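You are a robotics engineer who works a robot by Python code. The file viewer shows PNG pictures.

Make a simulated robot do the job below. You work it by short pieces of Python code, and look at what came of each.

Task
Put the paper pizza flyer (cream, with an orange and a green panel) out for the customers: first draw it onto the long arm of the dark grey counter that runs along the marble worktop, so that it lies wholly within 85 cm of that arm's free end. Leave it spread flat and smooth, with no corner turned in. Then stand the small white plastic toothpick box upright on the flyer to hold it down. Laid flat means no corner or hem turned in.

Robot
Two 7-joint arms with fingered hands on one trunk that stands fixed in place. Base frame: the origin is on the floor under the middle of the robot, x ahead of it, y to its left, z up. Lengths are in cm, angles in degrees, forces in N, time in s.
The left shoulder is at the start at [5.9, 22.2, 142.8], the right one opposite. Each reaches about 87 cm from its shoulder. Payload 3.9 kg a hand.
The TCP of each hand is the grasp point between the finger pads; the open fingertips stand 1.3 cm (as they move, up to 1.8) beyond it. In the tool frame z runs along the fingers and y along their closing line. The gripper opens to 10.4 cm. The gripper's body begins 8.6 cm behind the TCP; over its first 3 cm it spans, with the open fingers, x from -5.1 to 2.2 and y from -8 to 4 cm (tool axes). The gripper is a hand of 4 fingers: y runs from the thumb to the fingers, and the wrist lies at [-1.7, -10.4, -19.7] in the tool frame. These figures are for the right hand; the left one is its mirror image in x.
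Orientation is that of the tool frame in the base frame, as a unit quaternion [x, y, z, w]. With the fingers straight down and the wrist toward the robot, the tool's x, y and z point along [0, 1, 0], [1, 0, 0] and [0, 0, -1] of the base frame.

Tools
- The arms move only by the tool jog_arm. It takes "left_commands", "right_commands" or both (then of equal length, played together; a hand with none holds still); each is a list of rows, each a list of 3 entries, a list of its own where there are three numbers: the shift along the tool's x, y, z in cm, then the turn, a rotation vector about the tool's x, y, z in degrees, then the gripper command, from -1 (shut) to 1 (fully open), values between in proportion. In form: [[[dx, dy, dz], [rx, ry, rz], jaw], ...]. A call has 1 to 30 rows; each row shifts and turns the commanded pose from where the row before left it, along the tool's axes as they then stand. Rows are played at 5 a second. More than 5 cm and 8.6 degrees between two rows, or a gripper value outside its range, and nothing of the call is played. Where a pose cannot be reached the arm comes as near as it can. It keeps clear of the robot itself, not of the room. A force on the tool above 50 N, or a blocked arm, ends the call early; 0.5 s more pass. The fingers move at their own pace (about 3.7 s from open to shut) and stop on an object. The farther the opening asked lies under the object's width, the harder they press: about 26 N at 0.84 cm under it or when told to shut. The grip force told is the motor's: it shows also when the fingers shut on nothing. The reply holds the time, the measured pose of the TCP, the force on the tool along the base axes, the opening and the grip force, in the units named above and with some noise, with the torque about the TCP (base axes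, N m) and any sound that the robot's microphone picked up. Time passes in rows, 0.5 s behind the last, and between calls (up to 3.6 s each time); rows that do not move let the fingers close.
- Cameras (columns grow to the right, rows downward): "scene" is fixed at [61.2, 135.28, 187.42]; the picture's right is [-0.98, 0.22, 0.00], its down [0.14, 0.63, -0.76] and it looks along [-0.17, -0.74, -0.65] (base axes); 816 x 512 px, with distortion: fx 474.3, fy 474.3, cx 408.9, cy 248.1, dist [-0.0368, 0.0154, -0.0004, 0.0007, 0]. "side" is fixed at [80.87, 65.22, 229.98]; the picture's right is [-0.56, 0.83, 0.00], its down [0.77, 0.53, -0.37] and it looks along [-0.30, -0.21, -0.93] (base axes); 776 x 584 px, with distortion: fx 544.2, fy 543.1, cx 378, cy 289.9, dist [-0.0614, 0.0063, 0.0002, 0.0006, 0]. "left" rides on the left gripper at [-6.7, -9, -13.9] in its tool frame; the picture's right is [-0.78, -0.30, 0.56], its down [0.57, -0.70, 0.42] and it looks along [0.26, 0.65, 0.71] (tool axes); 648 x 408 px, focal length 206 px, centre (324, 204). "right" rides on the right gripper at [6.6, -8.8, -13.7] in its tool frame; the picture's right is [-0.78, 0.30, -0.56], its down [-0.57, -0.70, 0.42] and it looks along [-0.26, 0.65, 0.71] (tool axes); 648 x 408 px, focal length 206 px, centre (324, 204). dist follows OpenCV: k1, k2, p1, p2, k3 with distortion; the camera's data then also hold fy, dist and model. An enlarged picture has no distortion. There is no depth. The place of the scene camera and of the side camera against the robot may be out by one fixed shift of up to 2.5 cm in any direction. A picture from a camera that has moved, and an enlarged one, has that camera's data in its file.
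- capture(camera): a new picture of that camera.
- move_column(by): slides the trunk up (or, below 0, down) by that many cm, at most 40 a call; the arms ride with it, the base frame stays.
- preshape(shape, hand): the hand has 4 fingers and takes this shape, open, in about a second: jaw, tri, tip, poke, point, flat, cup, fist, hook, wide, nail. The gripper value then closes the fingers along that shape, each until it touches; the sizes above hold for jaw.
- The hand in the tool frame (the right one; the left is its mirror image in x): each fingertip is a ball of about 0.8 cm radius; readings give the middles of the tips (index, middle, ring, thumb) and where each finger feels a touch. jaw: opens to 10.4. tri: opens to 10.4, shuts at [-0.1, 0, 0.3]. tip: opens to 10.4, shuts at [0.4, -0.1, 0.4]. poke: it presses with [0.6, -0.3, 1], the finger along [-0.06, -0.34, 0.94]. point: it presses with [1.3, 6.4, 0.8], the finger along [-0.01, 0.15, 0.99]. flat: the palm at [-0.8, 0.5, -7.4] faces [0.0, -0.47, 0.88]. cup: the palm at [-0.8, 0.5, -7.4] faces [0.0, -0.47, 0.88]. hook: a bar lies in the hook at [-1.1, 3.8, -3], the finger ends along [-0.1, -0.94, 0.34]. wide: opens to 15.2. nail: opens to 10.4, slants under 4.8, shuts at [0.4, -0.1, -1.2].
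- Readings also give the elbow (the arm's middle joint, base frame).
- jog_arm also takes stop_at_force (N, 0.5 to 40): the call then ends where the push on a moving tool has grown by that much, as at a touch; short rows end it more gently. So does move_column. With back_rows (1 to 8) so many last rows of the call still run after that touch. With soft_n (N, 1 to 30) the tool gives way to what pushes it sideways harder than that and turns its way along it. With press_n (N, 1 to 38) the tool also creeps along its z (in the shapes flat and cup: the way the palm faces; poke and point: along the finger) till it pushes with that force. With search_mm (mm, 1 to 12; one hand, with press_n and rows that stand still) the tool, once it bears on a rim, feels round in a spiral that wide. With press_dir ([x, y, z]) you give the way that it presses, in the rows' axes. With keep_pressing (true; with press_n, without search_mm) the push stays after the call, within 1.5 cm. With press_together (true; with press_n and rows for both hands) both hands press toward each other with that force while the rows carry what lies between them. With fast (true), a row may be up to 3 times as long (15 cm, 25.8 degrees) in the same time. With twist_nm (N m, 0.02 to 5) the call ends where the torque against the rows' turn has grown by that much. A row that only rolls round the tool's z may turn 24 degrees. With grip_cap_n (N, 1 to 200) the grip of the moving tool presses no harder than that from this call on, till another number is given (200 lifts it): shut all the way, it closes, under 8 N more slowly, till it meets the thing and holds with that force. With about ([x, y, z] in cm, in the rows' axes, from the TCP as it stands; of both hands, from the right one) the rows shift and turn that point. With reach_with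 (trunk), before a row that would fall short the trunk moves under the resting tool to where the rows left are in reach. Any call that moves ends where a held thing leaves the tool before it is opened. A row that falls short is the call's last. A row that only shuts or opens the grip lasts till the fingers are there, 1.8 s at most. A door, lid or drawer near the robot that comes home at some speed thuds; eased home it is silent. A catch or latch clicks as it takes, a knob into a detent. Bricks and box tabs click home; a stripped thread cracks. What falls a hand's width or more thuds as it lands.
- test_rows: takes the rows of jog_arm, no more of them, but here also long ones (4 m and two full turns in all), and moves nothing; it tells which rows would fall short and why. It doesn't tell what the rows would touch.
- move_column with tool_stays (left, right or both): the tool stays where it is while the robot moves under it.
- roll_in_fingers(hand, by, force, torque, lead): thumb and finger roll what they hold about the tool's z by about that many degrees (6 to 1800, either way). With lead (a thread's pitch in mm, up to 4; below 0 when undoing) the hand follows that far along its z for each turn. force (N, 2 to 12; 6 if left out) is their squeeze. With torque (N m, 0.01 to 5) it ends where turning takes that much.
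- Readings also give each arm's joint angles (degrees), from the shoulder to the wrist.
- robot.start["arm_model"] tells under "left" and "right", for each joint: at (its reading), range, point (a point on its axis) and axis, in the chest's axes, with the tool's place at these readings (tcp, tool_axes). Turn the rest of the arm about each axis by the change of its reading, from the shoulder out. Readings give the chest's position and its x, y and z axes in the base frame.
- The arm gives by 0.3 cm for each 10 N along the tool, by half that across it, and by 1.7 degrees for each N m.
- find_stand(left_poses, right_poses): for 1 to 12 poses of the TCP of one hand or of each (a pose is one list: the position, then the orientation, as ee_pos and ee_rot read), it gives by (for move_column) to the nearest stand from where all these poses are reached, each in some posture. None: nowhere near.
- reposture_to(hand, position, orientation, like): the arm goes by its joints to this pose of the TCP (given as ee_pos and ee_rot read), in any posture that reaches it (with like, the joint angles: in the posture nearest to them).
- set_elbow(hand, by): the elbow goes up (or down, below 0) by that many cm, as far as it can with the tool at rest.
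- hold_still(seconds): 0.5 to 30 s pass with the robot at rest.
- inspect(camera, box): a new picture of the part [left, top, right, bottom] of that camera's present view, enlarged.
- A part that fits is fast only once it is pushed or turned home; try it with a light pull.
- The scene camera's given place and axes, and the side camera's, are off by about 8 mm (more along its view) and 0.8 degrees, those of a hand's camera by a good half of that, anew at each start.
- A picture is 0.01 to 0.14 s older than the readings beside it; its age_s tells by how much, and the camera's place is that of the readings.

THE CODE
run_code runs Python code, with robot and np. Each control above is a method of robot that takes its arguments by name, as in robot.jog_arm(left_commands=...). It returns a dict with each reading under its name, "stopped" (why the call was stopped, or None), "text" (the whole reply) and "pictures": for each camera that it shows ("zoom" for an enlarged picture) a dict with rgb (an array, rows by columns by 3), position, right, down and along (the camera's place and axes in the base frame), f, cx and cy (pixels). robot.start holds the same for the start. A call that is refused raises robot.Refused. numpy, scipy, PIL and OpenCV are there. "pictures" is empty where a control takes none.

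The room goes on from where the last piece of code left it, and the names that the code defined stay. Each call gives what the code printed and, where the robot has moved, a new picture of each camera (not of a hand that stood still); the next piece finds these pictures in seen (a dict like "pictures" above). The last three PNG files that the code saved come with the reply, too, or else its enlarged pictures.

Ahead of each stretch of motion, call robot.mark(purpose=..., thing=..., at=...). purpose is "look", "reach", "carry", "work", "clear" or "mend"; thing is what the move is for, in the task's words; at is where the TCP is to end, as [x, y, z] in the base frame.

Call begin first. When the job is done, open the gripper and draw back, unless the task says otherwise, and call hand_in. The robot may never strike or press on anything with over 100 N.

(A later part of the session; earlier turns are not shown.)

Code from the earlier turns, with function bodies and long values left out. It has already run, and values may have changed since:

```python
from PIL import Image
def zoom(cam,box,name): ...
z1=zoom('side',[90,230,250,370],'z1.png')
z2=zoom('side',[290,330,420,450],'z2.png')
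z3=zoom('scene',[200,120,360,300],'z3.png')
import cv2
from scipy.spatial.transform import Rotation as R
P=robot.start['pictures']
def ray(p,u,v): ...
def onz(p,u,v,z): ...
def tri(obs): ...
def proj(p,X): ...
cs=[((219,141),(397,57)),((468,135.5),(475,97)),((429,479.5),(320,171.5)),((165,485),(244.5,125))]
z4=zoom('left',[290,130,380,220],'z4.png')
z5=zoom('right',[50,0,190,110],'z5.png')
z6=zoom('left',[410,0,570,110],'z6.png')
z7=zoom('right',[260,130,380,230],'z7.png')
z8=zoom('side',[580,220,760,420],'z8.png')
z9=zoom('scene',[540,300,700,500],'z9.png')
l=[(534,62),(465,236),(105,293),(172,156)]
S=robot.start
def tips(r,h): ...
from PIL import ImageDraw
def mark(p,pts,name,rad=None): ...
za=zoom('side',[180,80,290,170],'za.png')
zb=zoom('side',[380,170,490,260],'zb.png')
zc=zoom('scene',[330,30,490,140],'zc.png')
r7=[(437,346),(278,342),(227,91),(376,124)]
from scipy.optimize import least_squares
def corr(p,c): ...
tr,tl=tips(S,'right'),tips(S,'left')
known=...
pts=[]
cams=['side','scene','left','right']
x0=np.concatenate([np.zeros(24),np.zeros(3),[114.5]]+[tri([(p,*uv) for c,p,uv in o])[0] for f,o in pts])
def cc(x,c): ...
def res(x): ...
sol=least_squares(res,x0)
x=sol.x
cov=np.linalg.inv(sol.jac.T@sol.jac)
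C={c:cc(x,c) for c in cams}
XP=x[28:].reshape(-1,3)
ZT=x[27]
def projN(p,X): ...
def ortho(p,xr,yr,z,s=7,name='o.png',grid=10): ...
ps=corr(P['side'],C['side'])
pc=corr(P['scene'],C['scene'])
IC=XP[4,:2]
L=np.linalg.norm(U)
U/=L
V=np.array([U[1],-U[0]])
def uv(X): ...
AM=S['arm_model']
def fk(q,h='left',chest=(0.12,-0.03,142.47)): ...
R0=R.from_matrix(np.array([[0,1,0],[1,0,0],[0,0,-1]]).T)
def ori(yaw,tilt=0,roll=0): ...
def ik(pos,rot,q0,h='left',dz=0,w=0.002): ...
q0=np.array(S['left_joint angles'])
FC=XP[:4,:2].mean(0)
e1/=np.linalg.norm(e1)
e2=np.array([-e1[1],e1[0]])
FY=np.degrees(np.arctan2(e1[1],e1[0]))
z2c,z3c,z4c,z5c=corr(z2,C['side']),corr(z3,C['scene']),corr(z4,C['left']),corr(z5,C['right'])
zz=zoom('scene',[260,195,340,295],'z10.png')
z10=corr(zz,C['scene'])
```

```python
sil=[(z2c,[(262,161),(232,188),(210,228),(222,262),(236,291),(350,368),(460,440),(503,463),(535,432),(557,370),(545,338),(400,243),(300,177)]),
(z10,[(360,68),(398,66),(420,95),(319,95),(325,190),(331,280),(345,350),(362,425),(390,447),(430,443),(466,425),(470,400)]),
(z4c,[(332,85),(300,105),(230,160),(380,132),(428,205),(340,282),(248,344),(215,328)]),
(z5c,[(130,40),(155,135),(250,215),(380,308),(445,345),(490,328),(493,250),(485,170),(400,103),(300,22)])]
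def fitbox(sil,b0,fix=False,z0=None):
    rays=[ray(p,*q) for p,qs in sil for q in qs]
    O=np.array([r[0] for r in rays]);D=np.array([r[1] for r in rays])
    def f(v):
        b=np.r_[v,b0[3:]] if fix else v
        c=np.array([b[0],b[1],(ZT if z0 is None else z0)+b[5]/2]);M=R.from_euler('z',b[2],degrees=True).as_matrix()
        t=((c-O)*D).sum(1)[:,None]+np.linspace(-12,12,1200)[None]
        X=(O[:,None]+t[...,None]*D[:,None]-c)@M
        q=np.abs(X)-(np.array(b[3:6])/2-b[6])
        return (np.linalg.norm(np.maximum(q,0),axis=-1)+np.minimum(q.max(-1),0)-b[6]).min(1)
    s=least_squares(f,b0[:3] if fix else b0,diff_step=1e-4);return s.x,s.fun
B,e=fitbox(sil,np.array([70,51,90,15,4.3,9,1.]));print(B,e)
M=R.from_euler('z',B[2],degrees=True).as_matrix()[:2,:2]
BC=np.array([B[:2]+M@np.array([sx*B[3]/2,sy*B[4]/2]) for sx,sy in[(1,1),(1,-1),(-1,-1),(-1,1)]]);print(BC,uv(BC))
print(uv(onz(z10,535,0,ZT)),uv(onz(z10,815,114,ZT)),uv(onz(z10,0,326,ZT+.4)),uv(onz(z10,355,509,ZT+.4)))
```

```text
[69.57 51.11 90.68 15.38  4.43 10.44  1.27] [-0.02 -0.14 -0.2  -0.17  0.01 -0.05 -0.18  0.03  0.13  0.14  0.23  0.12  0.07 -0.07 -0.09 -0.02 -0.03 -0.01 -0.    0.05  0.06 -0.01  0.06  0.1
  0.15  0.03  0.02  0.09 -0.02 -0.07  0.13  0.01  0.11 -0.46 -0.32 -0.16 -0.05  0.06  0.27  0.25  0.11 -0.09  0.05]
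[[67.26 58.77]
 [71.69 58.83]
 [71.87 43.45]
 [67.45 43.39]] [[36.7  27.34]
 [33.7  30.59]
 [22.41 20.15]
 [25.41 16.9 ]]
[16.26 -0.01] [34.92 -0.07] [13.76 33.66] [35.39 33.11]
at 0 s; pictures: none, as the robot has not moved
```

```python
from scipy.interpolate import PchipInterpolator,CubicSpline
from scipy.spatial.transform import Slerp
UY=np.degrees(np.arctan2(U[1],U[0]))
def xy(u,v):return IC+u*U+v*V
def d2(a):return np.array([np.cos(np.radians(a)),np.sin(np.radians(a))])
def fcorn(c,th):return np.array([c+a*d2(th)+b*d2(th+90) for a,b in[(-10,-7),(-10,7),(10,7),(10,-7)]])
u0,v0=uv(FC)
K=np.array([[u0,v0,FY],[-9.5,0.5,FY+16],[-5.2,5.4,FY+48],[1,7.9,FY+80],[9,8.2,UY],[20,8.2,UY],[33,8.2,UY],[46,13,UY]])
sK=np.r_[0,np.cumsum(np.hypot(np.linalg.norm(np.diff(K[:,:2],axis=0),axis=1),np.diff(K[:,2])*0.2))]
FP=PchipInterpolator(sK,K);print(sK)
print('carton corner',onz(corr(z1,C['side']),186,180,ZT),onz(corr(z3,C['scene']),375,58,ZT))
GA,GB,GY=1.5,0.5,-70
def hand(c,th):return c+GA*d2(th)+GB*d2(th+90),th+GY
def clear(c,th,p):
    d=np.abs([(p-c)@d2(th),(p-c)@d2(th+90)])-[10,7];return np.linalg.norm(np.maximum(d,0))+min(d.max(),0)
def ease(n):t=np.arange(1,n+1)/n;return t*t*(3-2*t)
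def bez(ps,t):
    ps=[np.array(p,float) for p in ps]
    while len(ps)>1:ps=[a+(b-a)*t for a,b in zip(ps,ps[1:])]
    return ps[0]
def cur(r,h='left'):return np.array(r[h+'_ee_pos']),R.from_quat(r[h+'_ee_rot'])
def rows(start,poses,g):
    p,r=start;out=[];g=np.broadcast_to(g,len(poses))
    for (p2,r2),gi in zip(poses,g):
        out.append([r.inv().apply(p2-p).tolist(),np.degrees((r.inv()*r2).as_rotvec()).tolist(),float(gi)]);p,r=p2,r2
    return out
def curve(start,ctrl,rot,n):
    sl=Slerp([0,1],R.concatenate([start[1],rot]));return[(bez([start[0]]+ctrl,t),sl(t)) for t in ease(n)]
h0,y0=hand(FC,FY)
app=curve(cur(S),[[55,35,141],[h0[0]-3,h0[1]+4,131],[h0[0],h0[1],ZT+4.5]],ori(y0,2),24)
for dz in(0,-6):
    q=q0
    for p,r in app:q,e=ik(p,r,q,dz=dz,w=0.01)
    for s in np.linspace(0,sK[-1],16):
        k=FP(s);c=xy(*k[:2]);h,y=hand(c,k[2]);q,e=ik(np.r_[h,ZT+1.5],ori(y,2),q,dz=dz,w=0.01)
        print(dz,round(s),h,round(y),q.round(0),round(e,2),fk(q,chest=(0,0,142.47+dz))[2][3].round(0),np.array([clear(c,k[2],p) for p in(np.array([77,-11.2]),IC,BC[3])]).round(1))
rap=curve(cur(S,'right'),[[38,-20,143]],cur(S,'right')[1],14);rap+=[rap[-1]]*10
print(robot.test_rows(left_commands=rows(cur(S),app,0.35),right_commands=rows(cur(S,'right'),rap,1))['text'])
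print(robot.test_rows(left_commands=rows(cur(S),app,0.35))['text'])
```

```text
[ 0.    6.75 15.89 25.14 33.91 44.91 57.91 71.76]
carton corner [ 76.93 -10.38 113.84] [ 76.64 -10.98 113.84]
0 0 [79.06  2.28] -34 [-66. 147.  51. 106.  47.  -8.  72.] 21.91 [ 24.  40. 156.] [ 2.2  6.2 34.2]
0 5 [79.92  6.62] -24 [-66. 147.  48. 104.  39. -10.  87.] 20.48 [ 24.  40. 156.] [ 4.3  3.4 29.5]
0 10 [80.24 10.45] -9 [-66. 147.  46. 103.  35. -14. 100.] 19.17 [ 24.  40. 156.] [ 9.   1.5 25. ]
0 14 [80.09 13.82] 8 [-66. 147.  45. 103.  38. -21. 110.] 18.15 [ 24.  40. 156.] [13.6  0.7 21.5]
0 19 [79.02 16.91] 26 [-66. 147.  45. 103.  45. -28. 118.] 17.07 [ 24.  40. 156.] [16.3  0.2 19.1]
0 24 [77.23 19.92] 42 [-66. 147.  46. 104.  52. -36. 124.] 15.91 [ 24.  40. 156.] [18.1  0.2 16.9]
0 29 [74.47 22.75] 55 [-66. 147.  46. 105.  59. -43. 129.] 14.21 [ 24.  40. 156.] [20.8  0.4 12.4]
0 33 [71.3  25.95] 63 [-66. 147.  46. 105.  64. -49. 132.] 11.91 [ 24.  40. 156.] [24.5  1.2  7. ]
0 38 [68.07 29.36] 63 [-66. 147.  45. 105.  65. -51. 131.] 8.87 [ 24.  40. 156.] [28.3  3.5  2.7]
0 43 [64.74 32.88] 63 [-66. 147.  43. 105.  67. -54. 129.] 5.86 [ 24.  40. 156.] [32.5  8.2  1.7]
0 48 [61.43 36.37] 63 [-66. 147.  40. 105.  68. -57. 128.] 3.02 [ 24.  40. 156.] [36.9 13.   1.7]
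0 53 [58.11 39.87] 63 [-66. 147.  38. 105.  69. -58. 127.] 0.32 [ 24.  40. 156.] [41.4 17.8  1.7]
0 57 [54.85 43.31] 63 [-64. 139.  34. 110.  64. -59. 127.] 0.01 [ 21.  43. 156.] [45.8 22.6  1.7]
0 62 [52.13 47.07] 63 [-62. 131.  31. 113.  58. -58. 124.] 0.01 [ 18.  46. 155.] [50.4 27.2  2. ]
0 67 [50.34 51.56] 63 [-61. 123.  28. 112.  55. -57. 118.] 0.01 [ 15.  47. 154.] [55.2 31.8  6.2]
0 72 [49.06 56.4 ] 63 [-61. 118.  27. 108.  53. -53. 112.] 0.0 [ 12.  49. 153.] [60.1 36.5 10.6]
-6 0 [79.06  2.28] -34 [-66. 147.  55. 105.  54.  -9.  65.] 19.36 [ 24.  40. 150.] [ 2.2  6.2 34.2]
-6 5 [79.92  6.62] -24 [-66. 147.  53. 103.  49. -12.  77.] 17.9 [ 24.  40. 150.] [ 4.3  3.4 29.5]
-6 10 [80.24 10.45] -9 [-66. 147.  51. 101.  46. -16.  90.] 16.61 [ 24.  40. 150.] [ 9.   1.5 25. ]
-6 14 [80.09 13.82] 8 [-66. 147.  51. 101.  47. -23. 101.] 15.65 [ 24.  40. 150.] [13.6  0.7 21.5]
-6 19 [79.02 16.91] 26 [-66. 147.  51. 102.  52. -32. 109.] 14.67 [ 24.  40. 150.] [16.3  0.2 19.1]
-6 24 [77.23 19.92] 42 [-66. 147.  52. 102.  58. -41. 117.] 13.64 [ 24.  40. 150.] [18.1  0.2 16.9]
-6 29 [74.47 22.75] 55 [-66. 147.  53. 103.  64. -49. 122.] 12.06 [ 24.  40. 150.] [20.8  0.4 12.4]
-6 33 [71.3  25.95] 63 [-66. 147.  53. 103.  69. -56. 125.] 9.83 [ 24.  40. 150.] [24.5  1.2  7. ]
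-6 38 [68.07 29.36] 63 [-66. 147.  52. 102.  71. -60. 124.] 6.76 [ 24.  40. 150.] [28.3  3.5  2.7]
-6 43 [64.74 32.88] 63 [-66. 147.  51. 102.  73. -64. 122.] 3.7 [ 24.  40. 150.] [32.5  8.2  1.7]
-6 48 [61.43 36.37] 63 [-66. 147.  49. 101.  74. -67. 120.] 0.78 [ 24.  40. 150.] [36.9 13.   1.7]
-6 53 [58.11 39.87] 63 [-64. 140.  46. 106.  71. -68. 119.] 0.0 [ 22.  42. 150.] [41.4 17.8  1.7]
-6 57 [54.85 43.31] 63 [-63. 131.  44. 112.  66. -69. 117.] 0.01 [ 18.  45. 149.] [45.8 22.6  1.7]
-6 62 [52.13 47.07] 63 [-62. 122.  42. 115.  61. -69. 113.] 0.01 [ 14.  47. 148.] [50.4 27.2  2. ]
-6 67 [50.34 51.56] 63 [-62. 115.  41. 114.  58. -67. 107.] 0.0 [ 11.  49. 147.] [55.2 31.8  6.2]
-6 72 [49.06 56.4 ] 63 [-62. 110.  41. 111.  57. -64. 101.] 0.0 [  9.  50. 146.] [60.1 36.5 10.6]
every row is in reach
left fingertips at the last pose, as now bent (base frame): [[83.3, -2.0, 118.2], [84.7, -0.2, 118.1], [86.0, 1.8, 118.5], [74.1, 5.7, 118.0]]
right fingertips at the last pose, as now bent (base frame): [[43.8, -18.9, 142.7], [43.9, -21.2, 142.6], [43.8, -23.6, 143.0], [31.9, -20.1, 142.9]]
every row is in reach
left fingertips at the last pose, as now bent (base frame): [[83.3, -2.0, 118.2], [84.7, -0.2, 118.1], [86.0, 1.8, 118.5], [74.1, 5.7, 118.0]]
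at 0 s; pictures: scene, side
```

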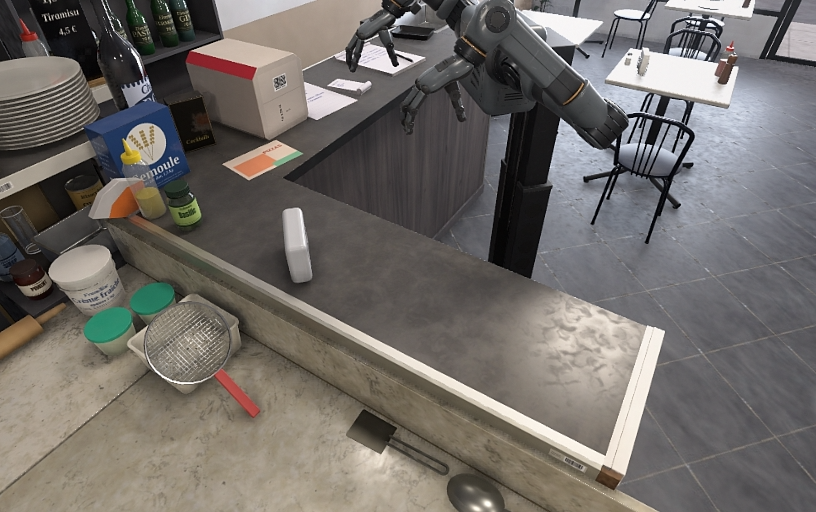

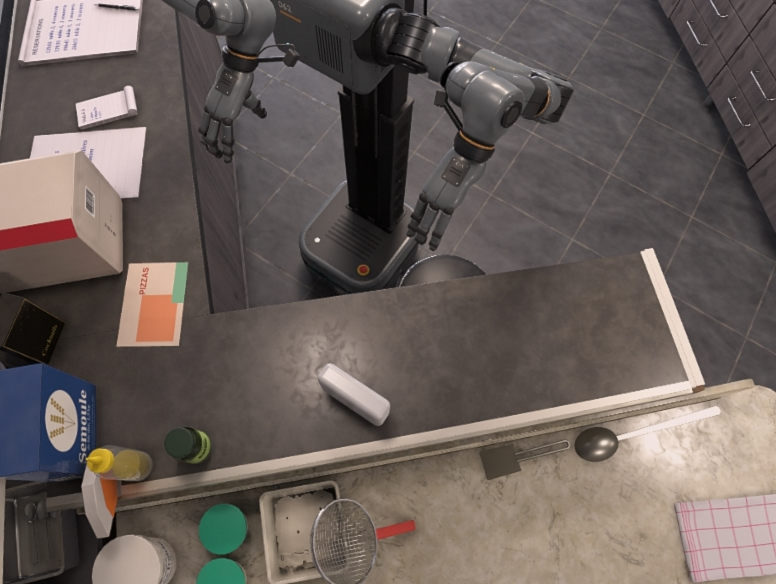

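```python
app=curve(cur(S),[[58,40,141],[h0[0]-1,h0[1]+5,130],[h0[0],h0[1],ZT+4.5]],ori(y0,2),24)
def dragposes(ss,z,tilt=2):
    o=[]
    for s in ss:
        k=FP(s);h,y=hand(xy(*k[:2]),k[2]);o.append((np.r_[h,z],ori(y,tilt)))
    return o
full=app[1::2]+dragposes(np.linspace(0,sK[-1],16),ZT+1.5)
print(robot.test_rows(left_commands=rows(cur(S),full,0.35))['text'])
def spheres(q,h):
    p,M,pts=fk(q,h);sg=1 if h=='right' else -1
    o=[(pts[1]+(pts[3]-pts[1])*t,6) for t in np.linspace(.3,1,5)]+[(pts[3]+(pts[5]-pts[3])*t,5) for t in np.linspace(0,1,8)]
    for v,r in[([6.6,-8.8,-13.7],2.5),([-1.5,-3,-12],4.5),([-1.3,2,-8],4),([1.2,6,-3],1.5),([-3.5,6,-3],1.5),([1.2,6,0],1),([-3.5,6,0],1),([0,-6,0],1),([0,-5,-5],2)]:o.append((p+M@(np.array(v)*[sg,1,1]),r))
    return o
rs=spheres(np.array(S['right_joint angles']),'right')
for qs in([72,10,-21,42,42,-67,-9],[100,25,-70,42,80,-67,-9]):
  q=np.array(qs,float)
  for p,r in app[::-2]:
    q,e=ik(p,r,q,w=0.01);print(p.round(0),q.round(0),round(e,2),fk(q)[2][3].round(0),round(min(np.linalg.norm(a-b)-ra-rb for a,ra in spheres(q,'left') for b,rb in rs),1))
  q=np.array(qs,float)
  for p,r in full[12::2]:
    q,e=ik(p,r,q,w=0.01);print('drag',p.round(0),q.round(0),round(e,2),fk(q)[2][3].round(0),round(min(np.linalg.norm(a-b)-ra-rb for a,ra in spheres(q,'left') for b,rb in rs),1))
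```

```text
every row is in reach
left fingertips at the last pose, as now bent (base frame): [[52.8, 61.2, 115.3], [50.8, 62.3, 115.2], [48.6, 63.4, 115.6], [46.4, 51.1, 115.1]]
[ 79.   2. 118.] [ 71.   7. -23.  36.  41. -60. -10.] 0.01 [ 37.  18. 136.] 2.6
[ 79.   3. 119.] [ 70.   8. -23.  38.  41. -61.  -8.] 0.0 [ 37.  18. 135.] 2.7
[ 79.   4. 121.] [ 68.  10. -22.  46.  38. -66.  -5.] 0.01 [ 36.  20. 134.] 3.5
[ 77.   6. 124.] [ 64.  13. -20.  57.  36. -72.  -0.] 0.01 [ 36.  22. 133.] 5.0
[ 75.  11. 127.] [ 59.  18. -16.  71.  34. -81.   4.] 0.01 [ 35.  25. 131.] 7.4
[ 71.  17. 131.] [ 53.  23. -11.  85.  35. -92.   6.] 0.01 [ 34.  29. 130.] 8.4
[ 66.  24. 134.] [  48.   29.   -2.   98.   37. -102.    7.] 0.01 [ 32.  32. 129.] 10.3
[ 59.  31. 137.] [  43.   33.    8.  109.   40. -112.    7.] 0.01 [ 29.  36. 128.] 15.4
[ 53.  37. 140.] [  34.   47.   17.  117.   55. -115.   13.] 0.01 [ 25.  42. 129.] 16.1
[ 47.  42. 142.] [  24.   57.   29.  122.   67. -115.   16.] 0.01 [ 19.  46. 131.] 18.5
[ 42.  45. 143.] [  13.   62.   42.  124.   75. -115.   17.] 0.01 [ 14.  48. 132.] 21.0
[ 39.  47. 143.] [   5.   64.   51.  126.   80. -115.   17.] 0.01 [ 11.  49. 132.] 22.7
drag [ 79.   2. 115.] [ 71.   6. -24.  32.  42. -56. -11.] 0.02 [ 36.  17. 135.] 3.3
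drag [ 80.  10. 115.] [ 62.  11. -23.  44.  23. -60.  17.] 0.03 [ 35.  21. 132.] 7.3
drag [ 79.  17. 115.] [ 59.  11. -24.  47.   3. -72.  54.] 0.02 [ 35.  22. 130.] 7.6
drag [ 74.  23. 115.] [ 54.  12. -21.  53.  -8. -90.  76.] 0.01 [ 34.  23. 128.] 8.4
drag [ 68.  29. 115.] [  41.   16.  -16.   73.  -12. -101.   76.] 0.01 [ 29.  27. 123.] 11.6
drag [ 61.  36. 115.] [  27.   22.   -9.   92.  -12. -103.   69.] 0.01 [ 24.  31. 120.] 15.4
drag [ 55.  43. 115.] [  15.   26.   -1.  105.   -9. -102.   63.] 0.01 [ 18.  35. 118.] 21.3
drag [ 50.  52. 115.] [  7.  30.  10. 108.  -3. -97.  55.] 0.01 [ 14.  37. 118.] 26.5
[ 79.   2. 118.] [ 80.  21. -69.  43.  81. -47.   2.] 0.02 [ 38.  22. 140.] 4.0
[ 79.   3. 119.] [ 80.  23. -69.  45.  80. -48.   4.] 0.01 [ 38.  23. 140.] 4.4
[ 79.   4. 121.] [ 80.  28. -69.  52.  78. -49.   9.] 0.01 [ 38.  25. 141.] 5.8
[ 77.   6. 124.] [ 80.  36. -69.  63.  76. -52.  17.] 0.01 [ 37.  29. 142.] 7.3
[ 75.  11. 127.] [ 78.  47. -67.  77.  74. -56.  23.] 0.01 [ 35.  35. 144.] 9.8
[ 71.  17. 131.] [ 76.  61. -64.  91.  76. -60.  28.] 0.01 [ 31.  40. 146.] 8.4
[ 66.  24. 134.] [ 74.  78. -60. 104.  81. -62.  30.] 0.01 [ 25.  46. 148.] 10.3
[ 59.  31. 137.] [ 72.  96. -57. 114.  90. -61.  28.] 0.01 [ 17.  49. 151.] 15.4
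[ 53.  37. 140.] [ 73. 113. -57. 121. 102. -59.  23.] 0.01 [  9.  49. 154.] 16.1
[ 47.  42. 142.] [ 76. 128. -60. 124. 111. -59.  16.] 0.01 [  2.  48. 155.] 18.5
[ 42.  45. 143.] [ 79. 138. -62. 127. 117. -61.  10.] 0.01 [ -3.  46. 155.] 21.0
[ 39.  47. 143.] [ 81. 145. -64. 128. 120. -63.   7.] 0.0 [ -6.  44. 155.] 22.7
drag [ 79.   2. 115.] [ 78.  19. -69.  39.  81. -45.  -1.] 0.01 [ 38.  21. 139.] 4.1
drag [ 80.  10. 115.] [ 74.  29. -71.  52.  59. -48.  37.] 0.05 [ 37.  27. 138.] 8.4
drag [ 79.  17. 115.] [ 72.  32. -72.  56.  43. -66.  75.] 0.03 [ 37.  29. 137.] 8.6
drag [ 74.  23. 115.] [ 69.  36. -70.  64.  40. -87. 100.] 0.02 [ 36.  31. 137.] 9.6
drag [ 68.  29. 115.] [ 60.  51. -65.  85.  40. -95. 109.] 0.02 [ 32.  38. 136.] 12.3
drag [ 61.  36. 115.] [ 50.  68. -62. 103.  41. -92. 111.] 0.01 [ 25.  45. 138.] 15.4
drag [ 55.  43. 115.] [ 41.  87. -60. 116.  44. -83. 112.] 0.01 [ 18.  50. 143.] 21.3
drag [ 50.  52. 115.] [ 35. 102. -62. 118.  47. -68. 111.] 0.01 [ 12.  50. 148.] 23.9
at 0 s; pictures: scene, side
```

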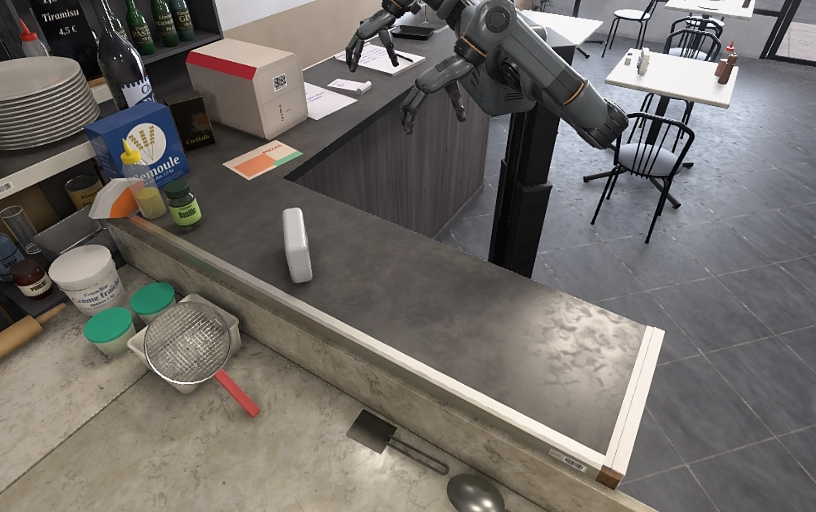

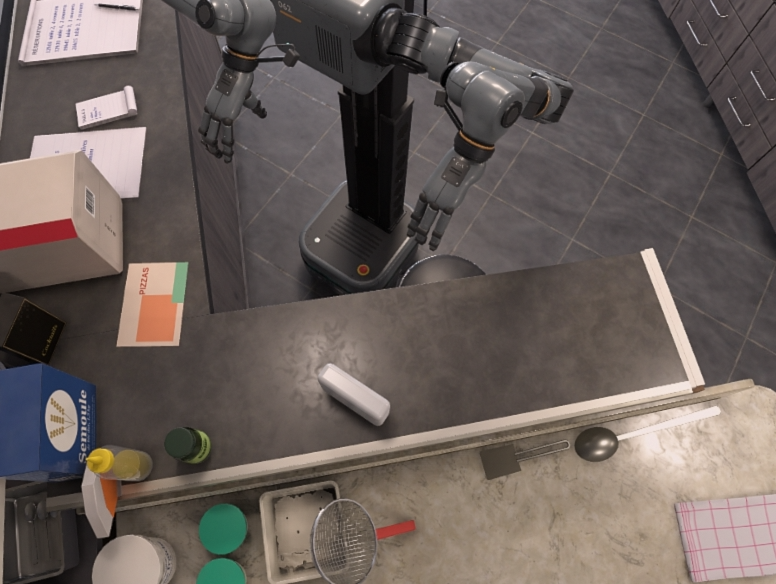

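```python
rap=curve(cur(S,'right'),[[41,-8,142]],cur(S,'right')[1],14);rap+=[rap[-1]]*10
robot.mark(purpose='reach',thing='paper pizza flyer',at=[h0[0],h0[1],ZT+1.6])
r=robot.jog_arm(left_commands=rows(cur(S),app,0.35),right_commands=rows(cur(S,'right'),rap,1))
print(r['text']);print(tips(r,'left'))
```

```text
t: 5.9
left_ee_pos: [79.1, 2.35, 118.24]
left_ee_rot: [0.884, 0.468, 0.008, 0.015]
left_force: [-0.3, 0.7, 0.9]
left_torque: [0.01, 0.01, 0.01]
left_width: 7.04
left_finger_force: 0.0
left_shape: jaw
left_fingertips: [[-1.14, 4.35, 0.31], [1.1, 4.27, 0.39], [3.32, 4.43, -0.01], [-0.03, -4.38, 0.27]]
left_joint angles: [74.9, 16.7, -51.0, 40.3, 65.2, -53.1, -1.6]
left_elbow: [37.57, 21.07, 137.74]
right_ee_pos: [40.93, -8.13, 142.01]
right_ee_rot: [0.707, 0.707, 0.001, 0.0]
right_force: [0.2, 0.3, -0.2]
right_torque: [-0.01, 0.0, -0.01]
right_width: 10.38
right_finger_force: 0.1
right_shape: jaw
right_fingertips: [[1.19, 5.87, 0.33], [-1.11, 5.95, 0.34], [-3.44, 5.91, 0.03], [0.06, -5.98, 0.03]]
right_joint angles: [109.8, 80.4, -68.7, 125.5, -87.3, 86.7, -108.6]
right_elbow: [23.08, -43.22, 158.05]
left joints allow a turn about the tool's z of: [0.0, -60.0]
right joints allow a turn about the tool's z of: [310.0, -50.0]
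trunk travel left (down, up): [-87.7, 6.3]
chest position: [0.13, -0.07, 142.48]
chest axes: [[1.0, 0.0, -0.0002], [0.0, 1.0, 0.0001], [0.0002, -0.0001, 1.0]]
[[ 82.06  -1.04 118.08]
 [ 83.26   0.85 118.  ]
 [ 84.63   2.61 118.4 ]
 [ 75.47   4.78 117.82]]
at 6 s; pictures: scene, right, left, side
```

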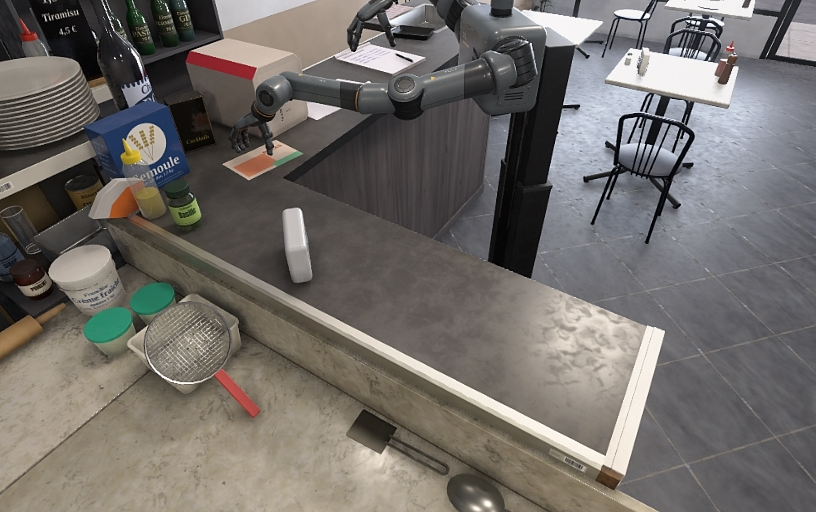

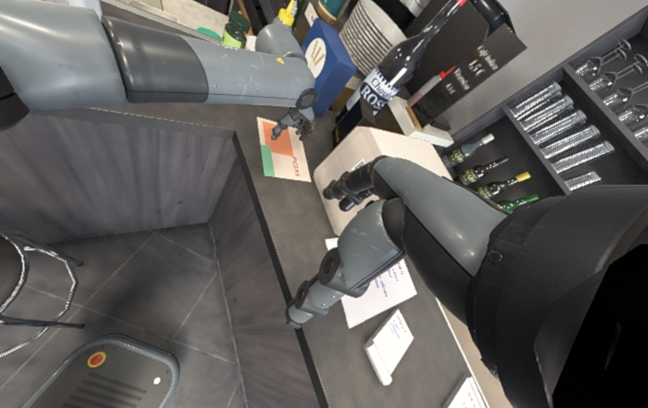

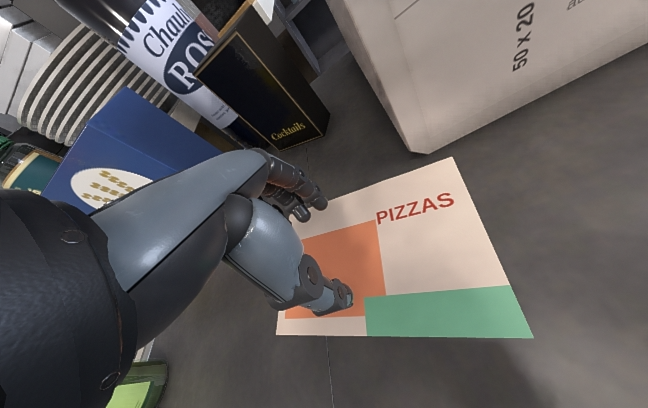

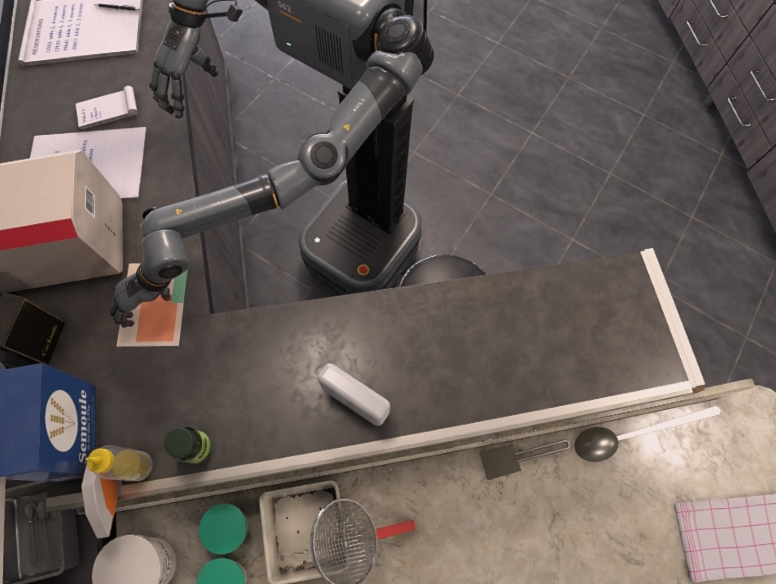

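```python
def hcorr(p,r,h='left'):
    Q=cur(r,h)[1]*cur(S,h)[1].inv();return corr(p,np.r_[Q.apply(C[h][:3]),Q.apply(C[h][3:])])
pl=hcorr(seen['left'],r)
for uvp,X in zip([(452,156),(533.5,338),(276,335)],XP):print(onz(pl,*uvp,ZT),X)
TILT=0.5
print(robot.test_rows(left_commands=rows(cur(r),dragposes(np.linspace(0,sK[-1],29),ZT+1.0,TILT),0.35))['text'])
```

```text
[ 74.41 -10.57 113.84] [ 74.12 -10.5  113.84]
[ 66.15   0.81 113.84] [ 65.89   0.83 113.85]
[ 82.32  12.59 113.84] [ 82.16  12.5  113.84]
every row is in reach
left fingertips at the last pose, as now bent (base frame): [[52.1, 59.8, 114.6], [50.1, 60.8, 114.6], [48.1, 61.8, 115.0], [47.2, 52.5, 114.6]]
at 6 s; pictures: scene, side
```

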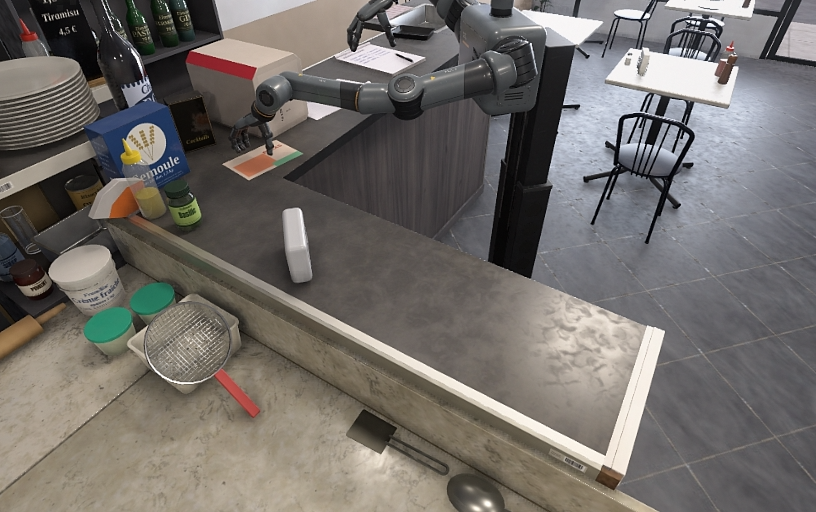

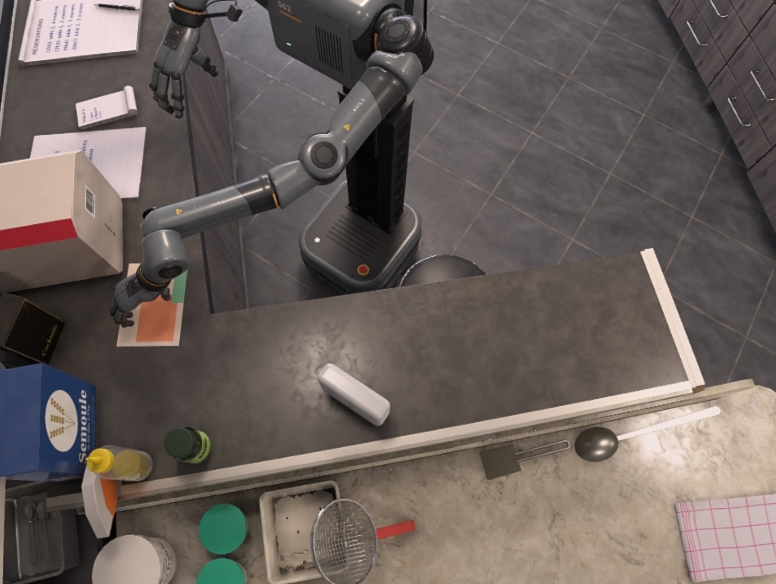

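```python
Rg=ori(y0,TILT)
zs=[117.4,116.6,116.0,115.7,115.5,115.35,115.2,115.05,114.9,114.75,114.6,114.45,114.3]
r=robot.jog_arm(left_commands=rows(cur(r),[(np.r_[h0,z],Rg) for z in zs],0.35),stop_at_force=2.5)
def show(r):print('\n'.join(l for l in r['text'].split('\n') if not l.startswith(('right','chest axes','trunk'))));print('stopped',r['stopped'])
show(r);print(tips(r,'left'))
```

```text
t: 8.5
left_ee_pos: [79.15, 2.16, 115.16]
left_ee_rot: [0.886, 0.464, 0.004, 0.004]
left_force: [0.1, 0.6, 0.9]
left_torque: [0.0, 0.01, 0.02]
left_width: 7.07
left_finger_force: 0.0
left_shape: jaw
left_fingertips: [[-1.14, 4.35, 0.31], [1.1, 4.27, 0.39], [3.32, 4.43, -0.01], [-0.03, -4.38, 0.27]]
left_joint angles: [76.6, 11.4, -51.2, 29.6, 68.0, -50.7, -7.6]
left_elbow: [37.22, 18.37, 138.02]
left joints allow a turn about the tool's z of: [0.0, -50.0]
chest position: [0.13, -0.04, 142.48]
stopped in row 9 (left hand): the force on the tool changed by as much as was asked; the commanded pose now lies on the row's line, as far along as the tool got
stopped stopped in row 9 (left hand): the force on the tool changed by as much as was asked; the commanded pose now lies on the row's line, as far along as the tool got
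[[ 82.08  -1.26 114.89]
 [ 83.29   0.63 114.82]
 [ 84.68   2.37 115.23]
 [ 75.54   4.63 114.84]]
at 9 s; pictures: scene, left, side
```

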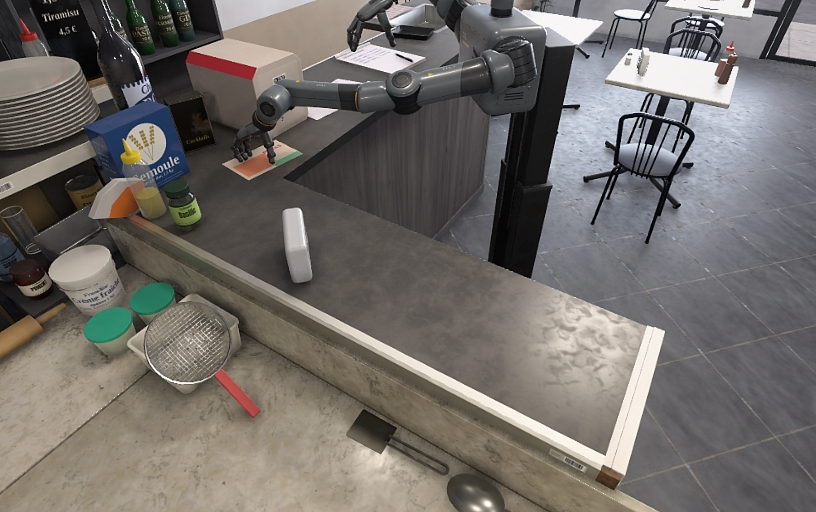

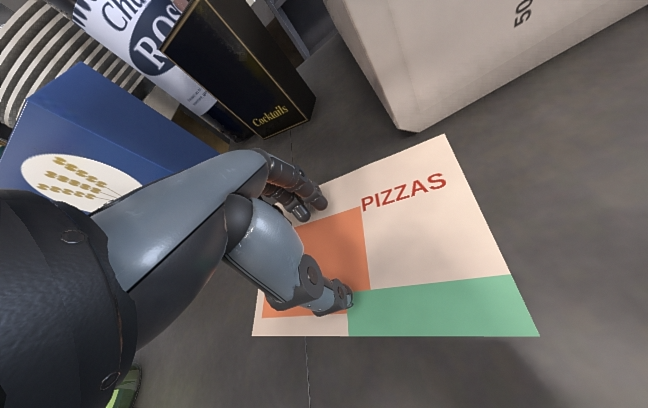

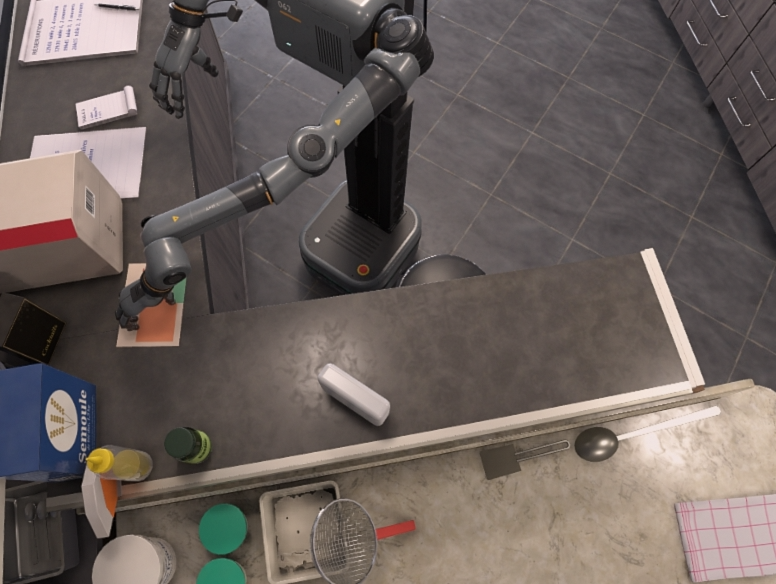

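```python
ZD=115.1
endp=dragposes([sK[-1]],ZD,TILT)[0][0]
robot.mark(purpose='work',thing='paper pizza flyer',at=endp.tolist())
ss=[0,0,0,0.3,0.8,1.5,2.4,3.4,4.4,5.4,6.4,7.4,8.4,9.4,10.3,11]
st=dragposes([0],ZD,TILT)[0]
r=robot.jog_arm(left_commands=rows(st,dragposes(ss,ZD,TILT),0.35),press_n=4,keep_pressing=True)
show(r);print(tips(r,'left'));print(dragposes([11],ZD,TILT)[0][0])
```

```text
t: 12.2
left_ee_pos: [80.2, 11.4, 115.23]
left_ee_rot: [0.734, 0.68, 0.002, 0.004]
left_force: [-0.2, -0.5, 4.2]
left_still pressing with: 4
left_torque: [0.04, -0.14, -0.03]
left_width: 7.01
left_finger_force: 0.1
left_shape: jaw
left_fingertips: [[-1.14, 4.35, 0.31], [1.1, 4.27, 0.39], [3.32, 4.43, -0.01], [-0.03, -4.38, 0.27]]
left_touch: [-, [1.23, 4.31, 1.23], -, -]
left_joint angles: [67.8, 22.1, -52.4, 46.5, 44.3, -56.0, 34.0]
left_elbow: [36.47, 24.72, 134.91]
left joints allow a turn about the tool's z of: [30.0, -40.0]
chest position: [-0.1, -0.12, 142.38]
stopped None
[[ 84.45   9.93 114.96]
 [ 84.54  12.17 114.87]
 [ 84.87  14.37 115.27]
 [ 75.83  11.7  114.92]]
[ 80.27  11.51 115.1 ]
at 12 s; pictures: scene, left, side
```

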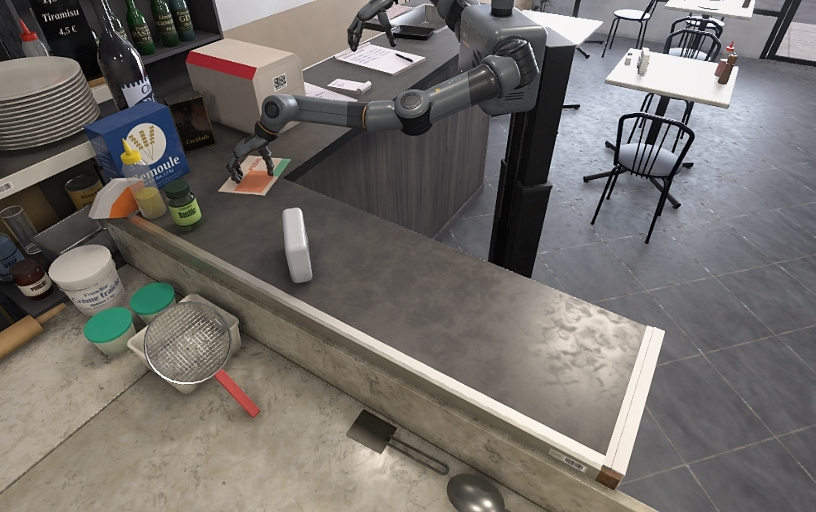

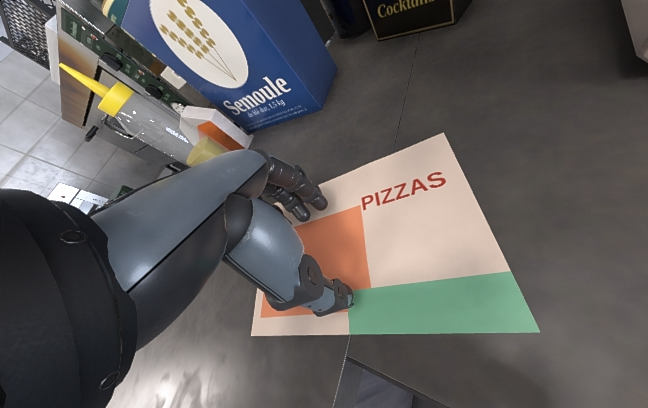

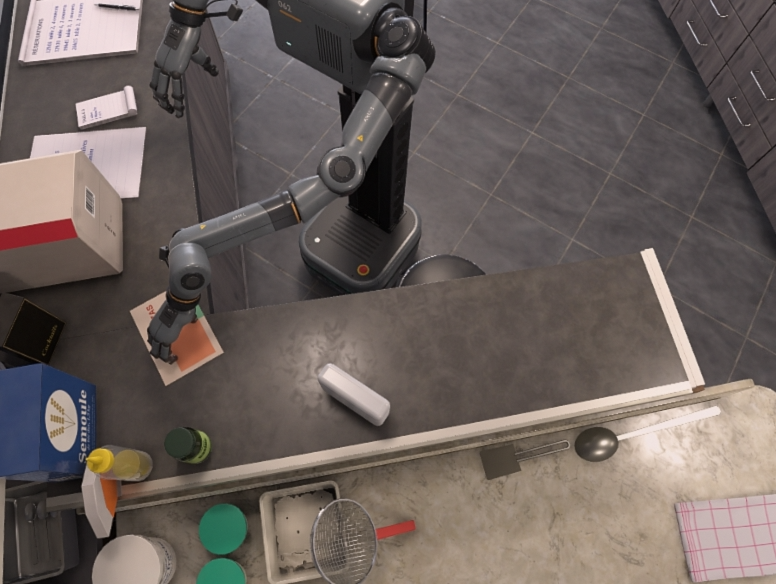

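```python
st=dragposes([11],ZD,TILT)[0];TILT=0.9
def ramp(a,b,n,k=2):
    w=np.ones(n);w[:k]=np.arange(1,k+1)/(k+1);w[-k:]=w[:k][::-1];return a+(b-a)*np.cumsum(w)/w.sum()
r=robot.jog_arm(left_commands=rows(st,dragposes(ramp(11,35,20),ZD,TILT),0.35),press_n=4,keep_pressing=True)
show(r);print(tips(r,'left'));print(dragposes([35],ZD,TILT)[0][0])
```

```text
t: 16.8
left_ee_pos: [70.32, 26.84, 115.27]
left_ee_rot: [0.232, 0.973, 0.007, 0.003]
left_force: [0.7, -0.8, 4.2]
left_still pressing with: 4
left_torque: [-0.17, 0.09, 0.1]
left_width: 7.21
left_finger_force: 0.2
left_shape: jaw
left_fingertips: [[-1.12, 4.19, 0.37], [1.1, 4.27, 0.39], [3.32, 4.43, -0.01], [-0.04, -4.46, 0.26]]
left_touch: [-, -, -, [-0.42, -5.05, 1.23]]
left_joint angles: [51.9, 31.9, -42.3, 70.8, 18.4, -99.4, 94.0]
left_elbow: [32.44, 31.77, 129.51]
left joints allow a turn about the tool's z of: [140.0, -40.0]
chest position: [-0.09, -0.12, 142.38]
stopped None
[[ 73.21  30.08 114.97]
 [ 71.27  31.15 114.94]
 [ 69.36  32.29 115.34]
 [ 68.35  22.85 114.94]]
[ 70.3   27.01 115.1 ]
at 17 s; pictures: scene, left, side
```

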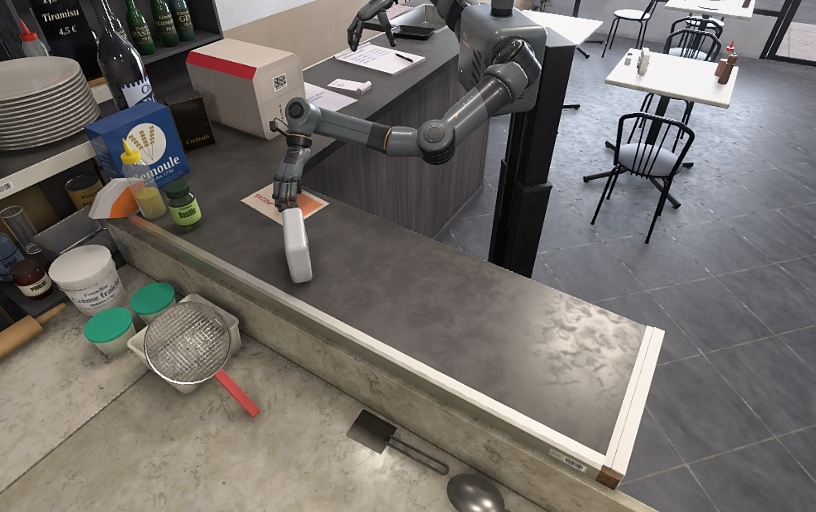

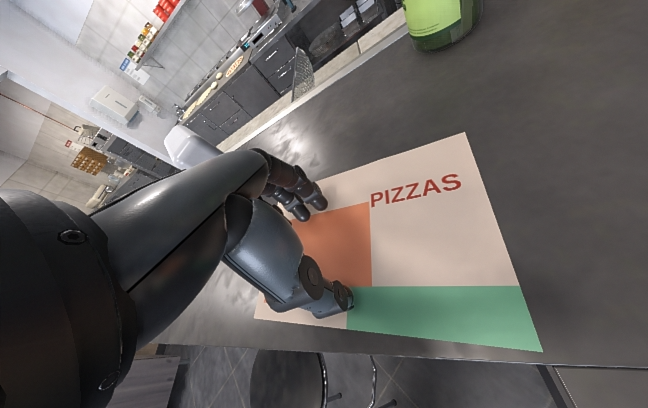

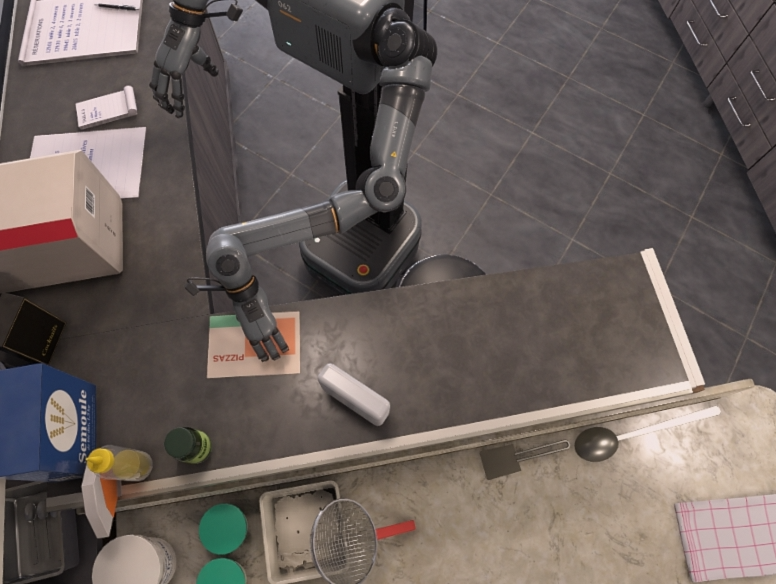

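```python
zf=corr(zoom('side',[190,280,400,430],'zf.png'),C['side'])
pl=hcorr(seen['left'],r);ps=corr(seen['side'],C['side'])
print([uv(onz(pl,*q,ZT+.1)) for q in[(465,132),(543,352),(254,318)]])
print([uv(onz(ps,*q,ZT+.1)) for q in[(207,378),(209,316),(299,311.5),(300,373)]])
print('edge',[uv(onz(pl,*q,ZT)) for q in[(540,365),(400,356),(200,346)]])
```

```text
zf.png (584, 776, 3) {'position': array([ 80.87,  65.22, 229.98]), 'right': array([-0.56,  0.83,  0.  ]), 'down': array([ 0.77,  0.53, -0.37]), 'along': array([-0.3 , -0.21, -0.93]), 'f': 1988.0, 'cx': 695.3, 'cy': 50.5, 'age_s': 0.091}
[array([-1.11, 14.67]), array([0.22, 0.7 ]), array([20.19,  2.6 ])]
[array([-1.21, 14.52]), array([-0.1 ,  0.48]), array([20.02,  2.47]), array([18.77, 16.41])]
edge [array([0.51, 0.21]), array([6.75, 0.25]), array([28.45,  0.16])]
at 17 s; pictures: zf.png
```

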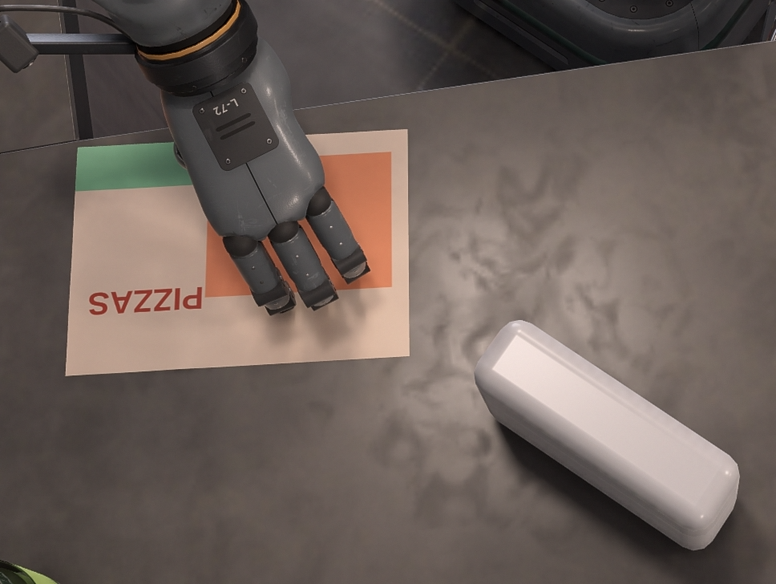

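```python
st=dragposes([35],ZD,TILT)[0]
th=UY-5.5;c=xy(9.45,8.5);d=st[0][:2]-c
GA,GB,GY=d@d2(th),d@d2(th+90),-70+5.5
K=np.array([[9.45,8.5,th],[15.5,8.2,UY],[24,8.2,UY],[33,8.2,UY],[46,13,UY]])
sK=np.r_[0,np.cumsum(np.linalg.norm(np.diff(K[:,:2],axis=0),axis=1))];FP=PchipInterpolator(sK,K)
ss=ramp(0,sK[-1],28,3);print(min(clear(xy(*FP(s)[:2]),FP(s)[2],BC[3]) for s in ss))
TILT=0.8
ds=dragposes(ss,ZD,TILT)
robot.mark(purpose='work',thing='paper pizza flyer',at=ds[-1][0].tolist())
r=robot.jog_arm(left_commands=rows(st,ds,0.35),press_n=4,keep_pressing=True)
show(r);print(tips(r,'left'));print(ds[-1][0])
```

```text
1.476075469709028
t: 22.9
left_ee_pos: [48.54, 56.42, 115.23]
left_ee_rot: [0.185, 0.983, 0.005, 0.0]
left_force: [0.1, -1.3, 2.5]
left_still pressing with: 4
left_torque: [-0.1, 0.03, -0.01]
left_width: 7.09
left_finger_force: 0.0
left_shape: jaw
left_fingertips: [[-1.12, 4.19, 0.37], [1.1, 4.27, 0.39], [3.32, 4.43, -0.01], [-0.01, -4.46, 0.34]]
left_touch: [-, -, -, [-0.36, -4.98, 1.19]]
left_joint angles: [-3.3, 61.5, 1.5, 107.6, 25.0, -90.7, 80.1]
left_elbow: [8.6, 47.59, 128.66]
left joints allow a turn about the tool's z of: [230.0, -90.0]
chest position: [-0.05, -0.12, 142.38]
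stopped None
[[ 51.11  59.92 114.9 ]
 [ 49.07  60.8  114.88]
 [ 47.06  61.75 115.29]
 [ 46.93  52.27 114.85]]
[ 48.34  56.43 115.1 ]
at 23 s; pictures: scene, left, side
```

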